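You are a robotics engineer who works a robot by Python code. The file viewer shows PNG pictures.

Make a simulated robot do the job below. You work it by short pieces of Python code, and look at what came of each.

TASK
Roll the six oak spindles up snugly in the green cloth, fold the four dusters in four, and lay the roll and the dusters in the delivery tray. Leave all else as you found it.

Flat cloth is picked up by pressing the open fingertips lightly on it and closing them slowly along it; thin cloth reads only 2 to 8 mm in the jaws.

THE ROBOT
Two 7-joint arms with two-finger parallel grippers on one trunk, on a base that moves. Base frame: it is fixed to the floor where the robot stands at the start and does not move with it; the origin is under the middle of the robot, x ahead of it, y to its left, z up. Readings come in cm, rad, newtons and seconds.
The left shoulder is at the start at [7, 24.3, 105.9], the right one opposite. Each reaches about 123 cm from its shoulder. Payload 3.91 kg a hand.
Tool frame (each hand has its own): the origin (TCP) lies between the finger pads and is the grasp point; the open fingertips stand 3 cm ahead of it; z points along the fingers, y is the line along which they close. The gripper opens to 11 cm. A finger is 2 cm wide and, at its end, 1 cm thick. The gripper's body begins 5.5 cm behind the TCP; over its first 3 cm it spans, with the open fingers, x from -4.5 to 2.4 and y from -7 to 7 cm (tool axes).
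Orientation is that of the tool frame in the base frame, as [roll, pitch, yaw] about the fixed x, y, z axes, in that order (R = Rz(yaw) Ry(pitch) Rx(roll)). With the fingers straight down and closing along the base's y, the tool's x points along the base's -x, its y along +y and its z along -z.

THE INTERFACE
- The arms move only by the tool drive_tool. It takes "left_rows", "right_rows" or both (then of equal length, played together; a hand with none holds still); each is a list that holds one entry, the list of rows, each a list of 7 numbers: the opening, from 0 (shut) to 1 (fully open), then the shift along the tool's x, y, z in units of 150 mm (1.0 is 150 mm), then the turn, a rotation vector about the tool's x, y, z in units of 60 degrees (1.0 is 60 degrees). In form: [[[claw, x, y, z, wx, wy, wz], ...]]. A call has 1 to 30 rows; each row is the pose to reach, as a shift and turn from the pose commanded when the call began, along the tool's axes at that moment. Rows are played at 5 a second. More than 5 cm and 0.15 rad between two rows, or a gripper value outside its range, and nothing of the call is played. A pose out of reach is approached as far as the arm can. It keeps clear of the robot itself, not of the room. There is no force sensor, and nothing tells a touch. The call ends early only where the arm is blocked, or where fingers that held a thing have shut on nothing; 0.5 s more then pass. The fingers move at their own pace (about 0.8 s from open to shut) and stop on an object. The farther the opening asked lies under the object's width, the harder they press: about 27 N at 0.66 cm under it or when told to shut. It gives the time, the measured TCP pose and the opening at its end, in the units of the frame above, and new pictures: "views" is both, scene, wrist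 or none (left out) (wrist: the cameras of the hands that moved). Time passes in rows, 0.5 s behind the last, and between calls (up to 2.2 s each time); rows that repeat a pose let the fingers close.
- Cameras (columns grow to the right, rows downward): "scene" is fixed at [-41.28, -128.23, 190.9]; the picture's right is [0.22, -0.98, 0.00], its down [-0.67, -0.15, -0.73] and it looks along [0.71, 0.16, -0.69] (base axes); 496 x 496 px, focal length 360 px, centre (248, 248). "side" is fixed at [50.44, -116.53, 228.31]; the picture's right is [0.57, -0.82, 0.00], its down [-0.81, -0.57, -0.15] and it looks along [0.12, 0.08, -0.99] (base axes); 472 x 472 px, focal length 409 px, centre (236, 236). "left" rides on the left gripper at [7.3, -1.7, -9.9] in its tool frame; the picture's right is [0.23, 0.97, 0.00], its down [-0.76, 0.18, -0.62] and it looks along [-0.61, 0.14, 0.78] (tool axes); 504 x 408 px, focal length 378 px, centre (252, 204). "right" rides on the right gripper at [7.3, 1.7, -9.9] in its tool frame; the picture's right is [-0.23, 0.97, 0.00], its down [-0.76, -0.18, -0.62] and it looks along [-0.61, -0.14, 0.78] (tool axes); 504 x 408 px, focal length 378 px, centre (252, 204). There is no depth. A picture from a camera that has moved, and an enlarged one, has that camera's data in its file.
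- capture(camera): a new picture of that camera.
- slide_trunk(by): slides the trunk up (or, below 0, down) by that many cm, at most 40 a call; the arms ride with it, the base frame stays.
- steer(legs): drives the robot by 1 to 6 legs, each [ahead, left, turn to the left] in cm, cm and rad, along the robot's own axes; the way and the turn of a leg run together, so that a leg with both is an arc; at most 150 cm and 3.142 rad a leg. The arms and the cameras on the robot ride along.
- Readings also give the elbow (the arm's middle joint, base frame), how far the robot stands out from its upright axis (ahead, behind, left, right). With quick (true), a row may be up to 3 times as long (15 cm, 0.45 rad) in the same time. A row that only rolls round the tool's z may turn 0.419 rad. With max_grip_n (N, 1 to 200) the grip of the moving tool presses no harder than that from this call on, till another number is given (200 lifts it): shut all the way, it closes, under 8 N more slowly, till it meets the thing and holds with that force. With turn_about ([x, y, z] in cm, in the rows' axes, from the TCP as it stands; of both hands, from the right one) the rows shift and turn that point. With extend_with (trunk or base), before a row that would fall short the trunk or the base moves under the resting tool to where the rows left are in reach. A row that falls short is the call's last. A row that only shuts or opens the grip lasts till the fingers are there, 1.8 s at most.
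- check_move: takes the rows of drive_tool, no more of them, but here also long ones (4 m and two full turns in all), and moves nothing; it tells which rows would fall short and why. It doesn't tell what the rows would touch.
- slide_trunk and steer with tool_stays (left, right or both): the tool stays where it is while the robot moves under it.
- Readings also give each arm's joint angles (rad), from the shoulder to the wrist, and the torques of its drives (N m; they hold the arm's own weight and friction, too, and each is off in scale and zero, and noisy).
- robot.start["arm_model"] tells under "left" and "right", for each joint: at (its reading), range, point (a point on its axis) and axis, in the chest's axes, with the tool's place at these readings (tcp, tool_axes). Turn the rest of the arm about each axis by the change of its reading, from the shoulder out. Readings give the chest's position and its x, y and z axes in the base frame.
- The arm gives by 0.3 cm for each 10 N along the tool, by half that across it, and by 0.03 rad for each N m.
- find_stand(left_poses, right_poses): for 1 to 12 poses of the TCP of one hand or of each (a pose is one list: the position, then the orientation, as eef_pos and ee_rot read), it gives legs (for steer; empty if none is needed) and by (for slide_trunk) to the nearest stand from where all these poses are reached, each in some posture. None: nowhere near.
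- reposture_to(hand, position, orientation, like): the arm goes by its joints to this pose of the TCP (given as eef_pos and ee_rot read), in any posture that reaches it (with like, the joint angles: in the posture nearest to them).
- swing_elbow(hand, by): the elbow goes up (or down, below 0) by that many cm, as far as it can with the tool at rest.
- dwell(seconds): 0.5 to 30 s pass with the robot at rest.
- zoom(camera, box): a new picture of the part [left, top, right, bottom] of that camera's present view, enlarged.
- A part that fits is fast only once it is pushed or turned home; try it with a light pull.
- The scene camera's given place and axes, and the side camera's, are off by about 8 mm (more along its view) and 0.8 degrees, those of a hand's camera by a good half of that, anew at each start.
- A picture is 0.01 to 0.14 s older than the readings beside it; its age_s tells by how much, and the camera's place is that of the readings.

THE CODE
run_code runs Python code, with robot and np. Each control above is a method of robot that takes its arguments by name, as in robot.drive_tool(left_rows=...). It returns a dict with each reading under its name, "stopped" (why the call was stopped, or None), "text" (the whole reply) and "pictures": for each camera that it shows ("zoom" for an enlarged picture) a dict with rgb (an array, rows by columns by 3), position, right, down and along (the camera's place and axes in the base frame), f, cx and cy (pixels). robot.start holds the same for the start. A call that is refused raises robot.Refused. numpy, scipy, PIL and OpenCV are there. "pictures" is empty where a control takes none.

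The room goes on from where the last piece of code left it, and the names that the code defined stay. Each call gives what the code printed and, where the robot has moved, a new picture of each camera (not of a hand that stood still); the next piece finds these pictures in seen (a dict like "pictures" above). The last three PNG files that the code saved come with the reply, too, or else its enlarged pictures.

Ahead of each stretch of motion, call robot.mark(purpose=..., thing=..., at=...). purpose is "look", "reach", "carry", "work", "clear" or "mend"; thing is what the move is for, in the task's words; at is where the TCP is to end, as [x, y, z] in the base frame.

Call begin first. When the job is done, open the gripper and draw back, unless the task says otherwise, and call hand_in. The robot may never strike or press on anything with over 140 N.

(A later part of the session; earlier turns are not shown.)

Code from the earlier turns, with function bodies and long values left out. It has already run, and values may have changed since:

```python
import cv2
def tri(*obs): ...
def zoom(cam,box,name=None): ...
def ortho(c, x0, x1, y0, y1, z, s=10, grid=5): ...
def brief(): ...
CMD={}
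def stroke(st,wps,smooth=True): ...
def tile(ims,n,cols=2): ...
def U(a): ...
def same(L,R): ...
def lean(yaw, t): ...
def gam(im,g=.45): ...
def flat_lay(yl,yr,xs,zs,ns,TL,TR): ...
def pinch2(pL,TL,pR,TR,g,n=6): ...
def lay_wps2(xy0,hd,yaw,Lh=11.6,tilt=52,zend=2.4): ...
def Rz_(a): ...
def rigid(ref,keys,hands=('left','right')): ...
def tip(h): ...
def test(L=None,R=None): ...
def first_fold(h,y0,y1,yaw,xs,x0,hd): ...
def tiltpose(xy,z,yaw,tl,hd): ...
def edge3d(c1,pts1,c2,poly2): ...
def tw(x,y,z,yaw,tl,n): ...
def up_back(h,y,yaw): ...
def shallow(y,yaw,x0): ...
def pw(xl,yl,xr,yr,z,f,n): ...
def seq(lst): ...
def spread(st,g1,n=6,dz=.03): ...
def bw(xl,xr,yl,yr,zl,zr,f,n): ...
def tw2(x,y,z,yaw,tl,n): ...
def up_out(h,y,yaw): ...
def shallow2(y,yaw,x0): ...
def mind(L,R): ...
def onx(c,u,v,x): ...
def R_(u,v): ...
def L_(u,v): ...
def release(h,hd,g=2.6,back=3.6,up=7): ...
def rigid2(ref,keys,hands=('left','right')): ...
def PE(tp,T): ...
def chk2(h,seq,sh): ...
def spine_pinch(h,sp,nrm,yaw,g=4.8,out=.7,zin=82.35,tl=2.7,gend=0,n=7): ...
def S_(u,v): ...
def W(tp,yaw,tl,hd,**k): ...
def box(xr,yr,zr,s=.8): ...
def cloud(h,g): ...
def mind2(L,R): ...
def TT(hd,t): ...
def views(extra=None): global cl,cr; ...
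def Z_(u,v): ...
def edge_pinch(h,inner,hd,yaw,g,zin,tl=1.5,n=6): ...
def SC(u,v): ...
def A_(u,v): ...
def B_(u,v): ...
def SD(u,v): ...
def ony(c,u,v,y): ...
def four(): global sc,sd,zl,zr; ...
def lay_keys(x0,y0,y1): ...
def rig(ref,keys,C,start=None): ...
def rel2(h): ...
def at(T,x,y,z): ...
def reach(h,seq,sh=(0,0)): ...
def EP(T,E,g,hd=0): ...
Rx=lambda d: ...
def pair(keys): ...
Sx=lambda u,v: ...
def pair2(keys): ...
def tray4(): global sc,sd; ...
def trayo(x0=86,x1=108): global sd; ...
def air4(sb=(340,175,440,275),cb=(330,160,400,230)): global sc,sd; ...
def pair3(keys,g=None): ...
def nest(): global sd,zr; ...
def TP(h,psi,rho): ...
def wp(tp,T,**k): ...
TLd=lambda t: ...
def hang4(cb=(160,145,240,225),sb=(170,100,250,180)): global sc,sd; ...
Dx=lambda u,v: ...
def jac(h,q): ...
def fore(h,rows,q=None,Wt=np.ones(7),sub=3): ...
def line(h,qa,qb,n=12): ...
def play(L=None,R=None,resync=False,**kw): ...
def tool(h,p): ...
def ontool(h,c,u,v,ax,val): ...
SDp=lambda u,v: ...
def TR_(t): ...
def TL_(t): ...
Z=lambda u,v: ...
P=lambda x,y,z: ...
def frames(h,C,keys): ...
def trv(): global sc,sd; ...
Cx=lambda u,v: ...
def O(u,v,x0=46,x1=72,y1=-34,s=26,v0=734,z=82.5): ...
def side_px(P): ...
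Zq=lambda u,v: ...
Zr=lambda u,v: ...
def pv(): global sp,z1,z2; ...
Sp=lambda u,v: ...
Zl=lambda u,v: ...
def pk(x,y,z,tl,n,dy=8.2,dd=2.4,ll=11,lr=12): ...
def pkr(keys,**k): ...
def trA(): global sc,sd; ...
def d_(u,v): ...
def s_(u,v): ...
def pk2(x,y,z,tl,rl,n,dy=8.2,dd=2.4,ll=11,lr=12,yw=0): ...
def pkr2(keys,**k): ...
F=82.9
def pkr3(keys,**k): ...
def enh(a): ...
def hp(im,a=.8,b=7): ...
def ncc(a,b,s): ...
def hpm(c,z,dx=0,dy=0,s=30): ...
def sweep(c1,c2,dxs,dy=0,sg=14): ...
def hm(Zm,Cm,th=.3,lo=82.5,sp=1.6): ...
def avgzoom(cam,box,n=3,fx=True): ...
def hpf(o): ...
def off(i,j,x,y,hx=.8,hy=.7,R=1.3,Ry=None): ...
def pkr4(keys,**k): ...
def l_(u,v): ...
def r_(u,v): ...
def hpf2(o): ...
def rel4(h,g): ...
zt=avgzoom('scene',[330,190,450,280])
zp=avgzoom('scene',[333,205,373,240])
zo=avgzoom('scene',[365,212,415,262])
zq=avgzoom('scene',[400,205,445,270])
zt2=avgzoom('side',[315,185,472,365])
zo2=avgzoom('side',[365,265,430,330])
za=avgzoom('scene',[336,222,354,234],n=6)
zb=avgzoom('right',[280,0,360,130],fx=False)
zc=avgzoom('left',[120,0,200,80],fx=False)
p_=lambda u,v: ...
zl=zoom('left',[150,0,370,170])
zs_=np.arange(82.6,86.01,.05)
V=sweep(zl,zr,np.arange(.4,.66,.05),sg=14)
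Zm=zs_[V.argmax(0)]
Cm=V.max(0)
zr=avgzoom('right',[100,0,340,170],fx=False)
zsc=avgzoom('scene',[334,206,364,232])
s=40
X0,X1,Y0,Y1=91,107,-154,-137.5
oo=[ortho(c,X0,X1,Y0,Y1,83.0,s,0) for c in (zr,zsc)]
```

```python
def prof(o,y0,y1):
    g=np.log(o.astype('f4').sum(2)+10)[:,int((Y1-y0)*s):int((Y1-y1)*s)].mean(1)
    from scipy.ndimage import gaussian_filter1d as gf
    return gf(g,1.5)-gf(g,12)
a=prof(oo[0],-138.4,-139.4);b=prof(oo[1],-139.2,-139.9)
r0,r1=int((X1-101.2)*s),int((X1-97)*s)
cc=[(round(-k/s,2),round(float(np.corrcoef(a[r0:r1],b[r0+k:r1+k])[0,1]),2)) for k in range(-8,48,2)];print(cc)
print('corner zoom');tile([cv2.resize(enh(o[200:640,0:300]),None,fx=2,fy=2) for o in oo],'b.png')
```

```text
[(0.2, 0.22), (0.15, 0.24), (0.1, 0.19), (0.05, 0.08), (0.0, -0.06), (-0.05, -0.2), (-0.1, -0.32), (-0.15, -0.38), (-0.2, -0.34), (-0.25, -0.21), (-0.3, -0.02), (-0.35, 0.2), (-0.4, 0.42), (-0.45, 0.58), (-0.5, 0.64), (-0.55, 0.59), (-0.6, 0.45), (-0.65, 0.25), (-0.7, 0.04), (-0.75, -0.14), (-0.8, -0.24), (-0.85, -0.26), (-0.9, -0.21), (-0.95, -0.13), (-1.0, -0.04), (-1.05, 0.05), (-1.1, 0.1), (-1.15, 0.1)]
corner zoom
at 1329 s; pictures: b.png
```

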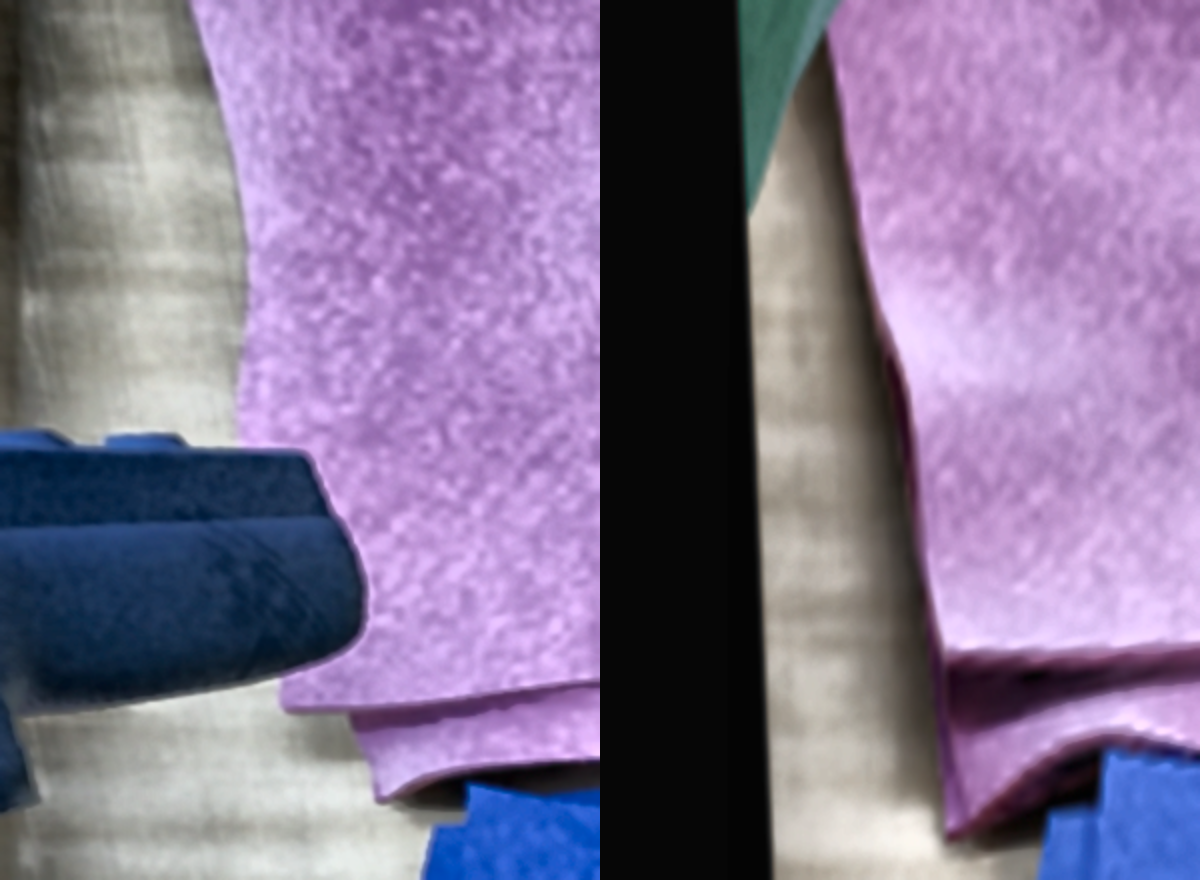

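```python
zr=avgzoom('right',[310,0,504,180],fx=False);zsc=avgzoom('scene',[334,226,364,252])
s=40;X0,X1,Y0,Y1=80,94,-154,-138
oo=[ortho(c,X0,X1,Y0,Y1,83.0,s,0) for c in (zr,zsc)];hh=[hpf(o) for o in oo]
for x in (90.5,89.5,88.5,87,85.5,84):
    print(x,' '.join('%5.2f,%5.2f(%.1f)'%off(0,1,x,y,R=1.6) for y in (-144.7,-146,-147.5,-149,-150.5)))
a=prof(oo[0],-139.8,-141.3);b=prof(oo[1],-140.4,-141.8)
r0,r1=int((X1-91)*s),int((X1-85)*s)
cc=[(round(float(np.corrcoef(a[r0:r1],b[r0+k:r1+k])[0,1]),2),round(-k/s,2)) for k in range(-8,48,1)];print('floor',sorted(cc)[-3:])
tile([gam(o,.7) for o in oo],'b.png',2)
```

```text
90.5  0.38,-0.38(0.6)  0.35,-0.33(0.6)  0.33,-0.28(0.6)  0.33,-0.23(0.5) -0.15, 0.25(0.3)
89.5  0.33,-0.30(0.7)  0.33,-0.28(0.6)  0.25,-0.17(0.5)  0.23,-0.15(0.5)  0.20,-0.12(0.5)
88.5  0.30,-0.28(0.7)  0.28,-0.25(0.5)  0.15,-0.12(0.4)  0.07,-0.03(0.6)  0.10,-0.03(0.5)
87  0.25,-0.23(0.7)  0.17,-0.15(0.5)  0.07,-0.03(0.6) -0.03, 0.03(0.8) -0.03, 0.05(0.7)
85.5  0.23,-0.17(0.6)  0.10,-0.07(0.6)  0.00, 0.00(0.7) -0.03, 0.05(0.7) -0.03, 0.05(0.7)
84  0.23,-0.17(0.7)  0.10,-0.07(0.6)  0.03, 0.00(0.7)  0.00, 0.03(0.7)  0.05, 0.00(0.4)
floor [(0.77, -0.53), (0.79, -0.57), (0.79, -0.55)]
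at 1329 s; pictures: b.png
```

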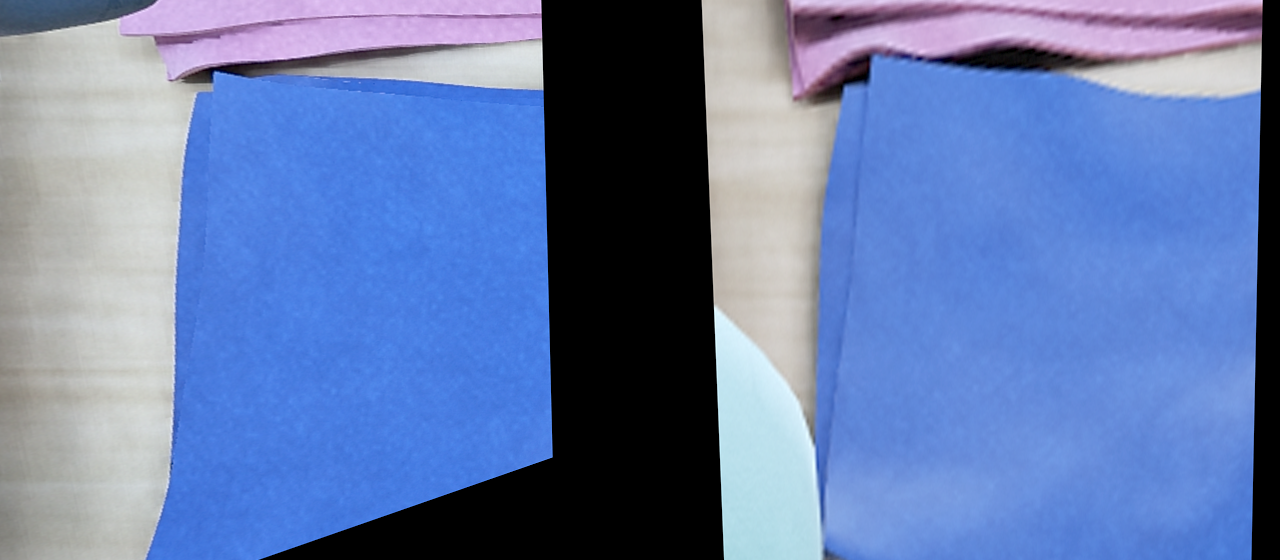

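```python
L=stroke(CMD['left'],[wp((84,-136,103),TT(180,17)@lean(90,11),g=7,n=3.5),wp((60,-108,106),TT(180,8)@lean(90,11),g=11,n=9.5)])
R=stroke(CMD['right'],[wp((83,-153,104),TT(180,17)@lean(-90,12),g=7,n=3.5),wp((58,-140,106),TT(180,8)@lean(-90,12),g=11,n=9.5)])
L,R=same(L,R);print(mind2(L,R))
for h,r in(('left',L),('right',R)):
    o=fore(h,r);print(h,min(x[1][2] for x in o),min(abs(x[0][5]) for x in o),o[-1][1].round(1),o[-1][0].round(2))
test(L,R)
```

```text
(4.32, 0, [-5.5, 1.9, -8.3], [-5.5, -3.5, -7.5])
left 136.7434873420151 0.9450484621687703 [ 49.3 -57.2 143.9] [ 2.08  0.85 -2.11  2.46  1.53 -1.03 -0.04]
right 120.59428852221534 1.0676314520927472 [  41.4 -192.7  124.4] [ 1.44  1.17 -1.42  2.51  1.47 -1.4  -0.21]
left 15 rows; max step 3.86 0.039
right 15 rows; max step 3.26 0.039
right hand would fall short: row 15 (row 15: joint 4 at its end (1 is at the shoulder); short by 0.7 cm and 0.0 rad; the last pose is in reach with the trunk moved by -10.0 cm; with extend_with the robot looks for a place from which the rows are in reach)
at 1329 s; pictures: scene, side
```

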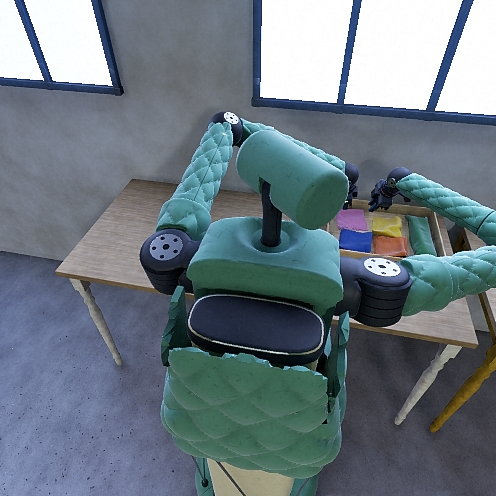

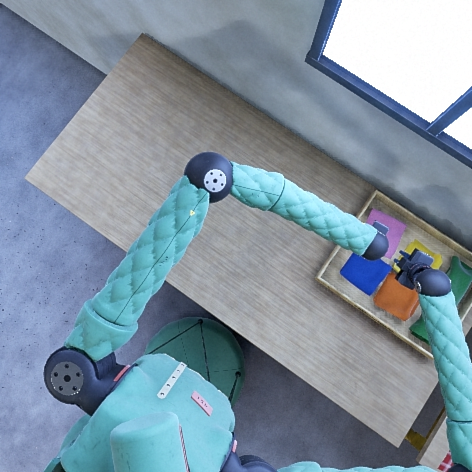

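```python
L=stroke(CMD['left'],[wp((85,-136,103),TT(180,17)@lean(90,11),g=7,n=3.5),wp((66,-108,107),TT(180,6)@lean(90,11),g=11,n=8.5)])
R=stroke(CMD['right'],[wp((84,-152,104),TT(180,17)@lean(-90,12),g=7,n=3.5),wp((65,-136,108),TT(180,6)@lean(-90,12),g=11,n=8.5)])
L,R=same(L,R);print(mind2(L,R))
for h,r in(('left',L),('right',R)):
    o=fore(h,r);print(h,min(x[1][2] for x in o),o[-1][0].round(2));assert o[-1][0][3]<2.42
robot.mark(purpose='clear',thing='delivery tray',at=[float(v) for v in R[-1][0].round(1)])
play(L=L,R=R);brief()
zt=avgzoom('scene',[325,190,455,285]);zt2=avgzoom('side',[310,185,472,365])
tile([gam(cv2.resize(i['rgb'],None,fx=1.85,fy=1.85),.7) for i in (zt,zt2)],'b.png')
```

```text
(4.25, 0, [-5.5, 1.9, -8.3], [-5.5, -3.5, -7.5])
left 136.72041482367615 [ 2.05  0.83 -2.07  2.31  1.64 -1.05 -0.19]
right 120.5805152782967 [ 1.48  1.02 -1.41  2.36  1.54 -1.44 -0.23]
left at [  65.67 -107.35  109.94] err [-0.02  0.08  0.01] rot err [0.002, -0.005, 0.002] gap 10.96 elbow [49.7, -57.6, 143.7] t 1332.7
right at [  64.69 -136.63  110.98] err [-0.   -0.01  0.06] rot err [-0.0, -0.003, -0.002] gap 10.99 elbow [47.9, -188.3, 125.0] t 1332.7
t 1332.7 stopped None base [8.58, -120.41, 0.018]
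  left [65.67, -107.35, 109.94] [3.03, 0.189, 1.552] gap 10.96 elbow [49.7, -57.6, 143.7] q [2.058, 0.831, -2.073, 2.33, 1.635, -1.052, -0.171]
  right [64.69, -136.63, 110.98] [-3.032, 0.208, -1.55] gap 10.99 elbow [47.9, -188.3, 125.0] q [1.484, 1.028, -1.401, 2.379, 1.538, -1.442, -0.213]
at 1333 s; pictures: scene, right, left, side, b.png
```

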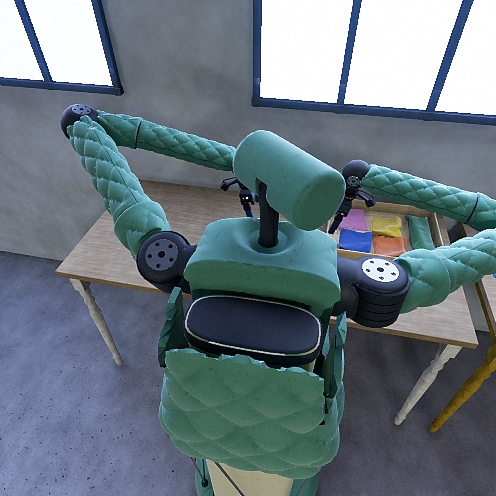

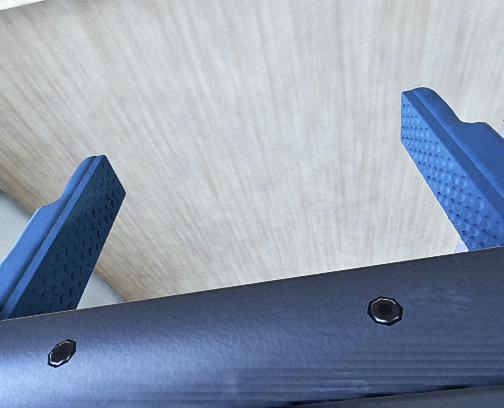

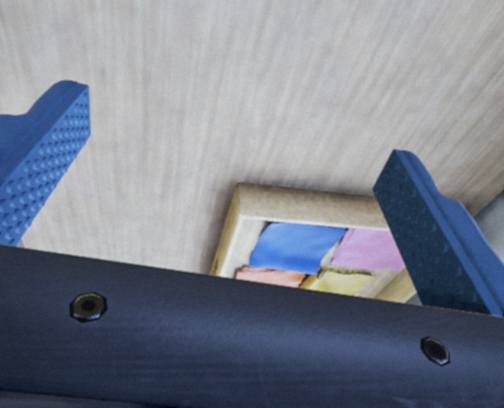

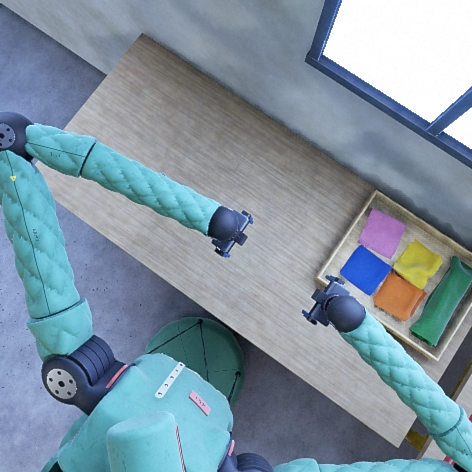

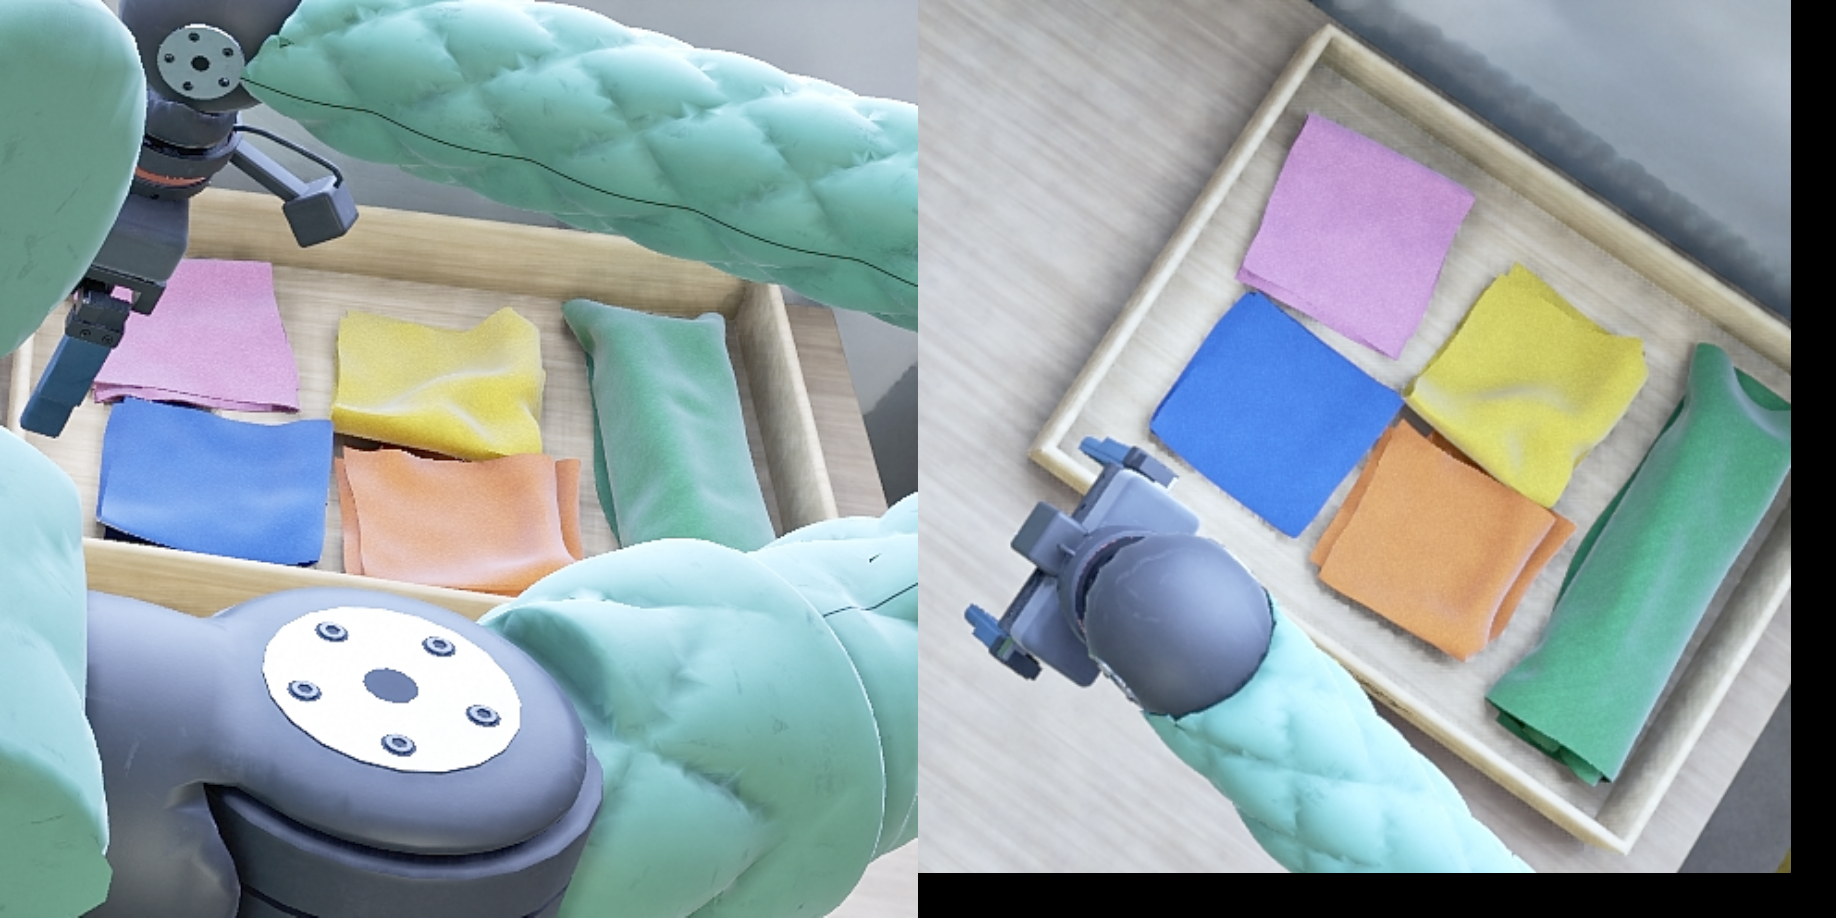

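```python
P0=robot.start['pictures']
n1=robot.capture(camera='scene')['pictures']['scene'];n2=robot.capture(camera='side')['pictures']['side']
tile([cv2.resize(i['rgb'],(880,880)) for i in (P0['scene'],n1,P0['side'],n2)],'a.png')
z1=avgzoom('side',[402,310,452,360]);z2=avgzoom('side',[380,245,472,350])
tile([gam(cv2.resize(i['rgb'],None,fx=1.85,fy=1.85),.65) for i in (z1,z2)],'b.png')
```

```text
at 1333 s; pictures: a.png, b.png
```

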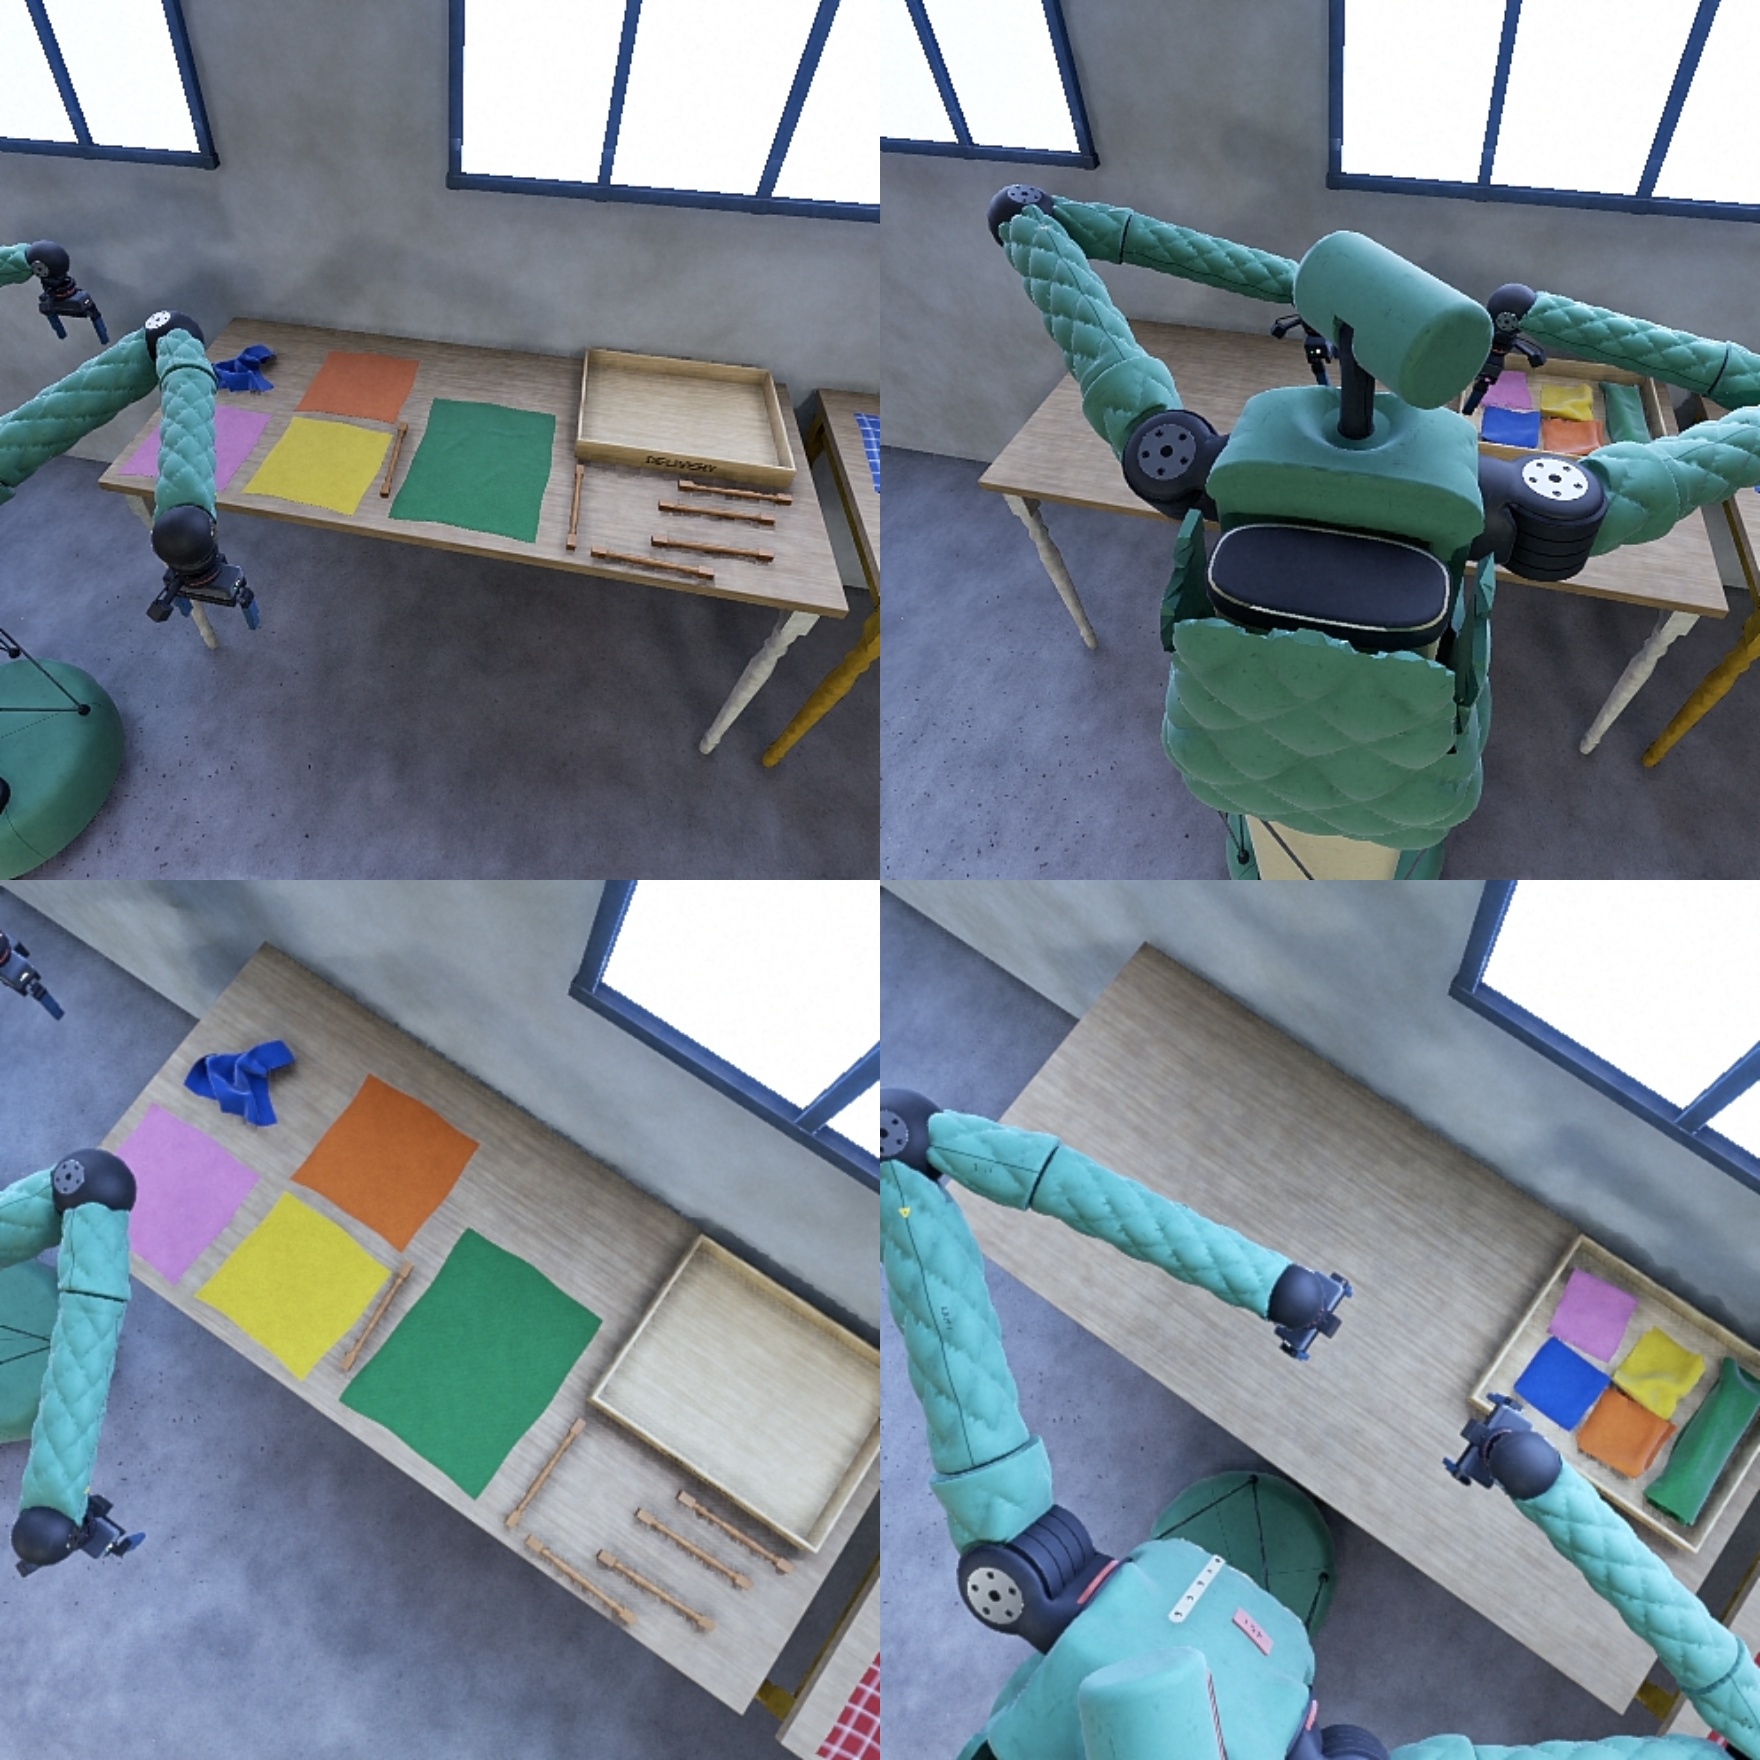

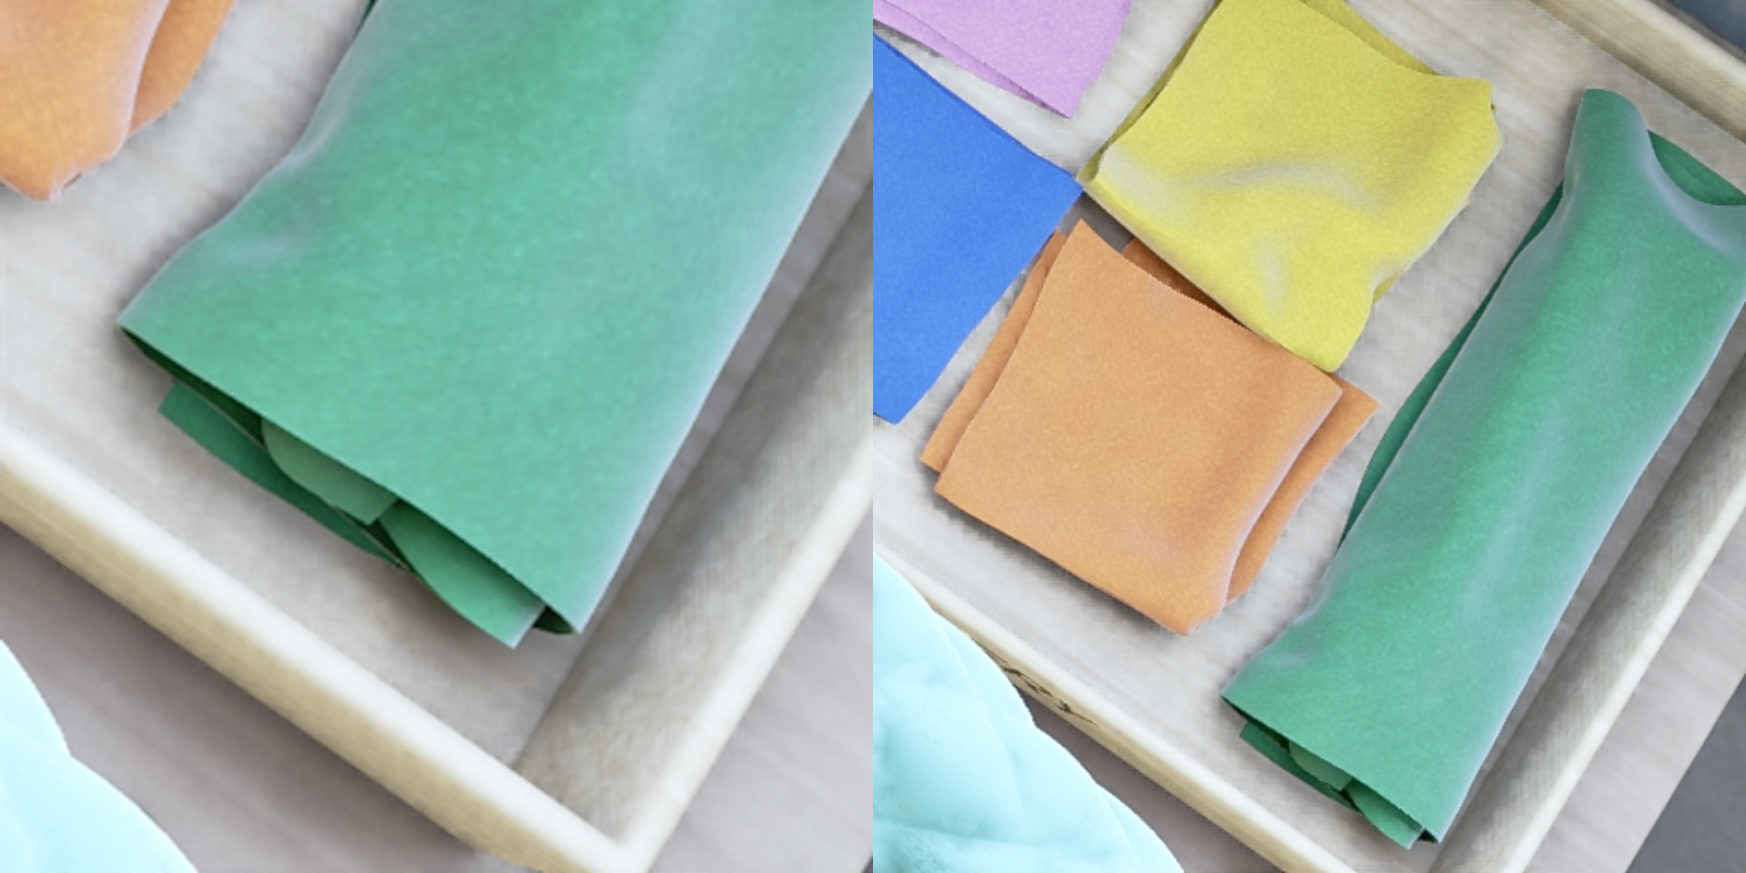

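Request:
hand_in()

```text
Handed in.
```

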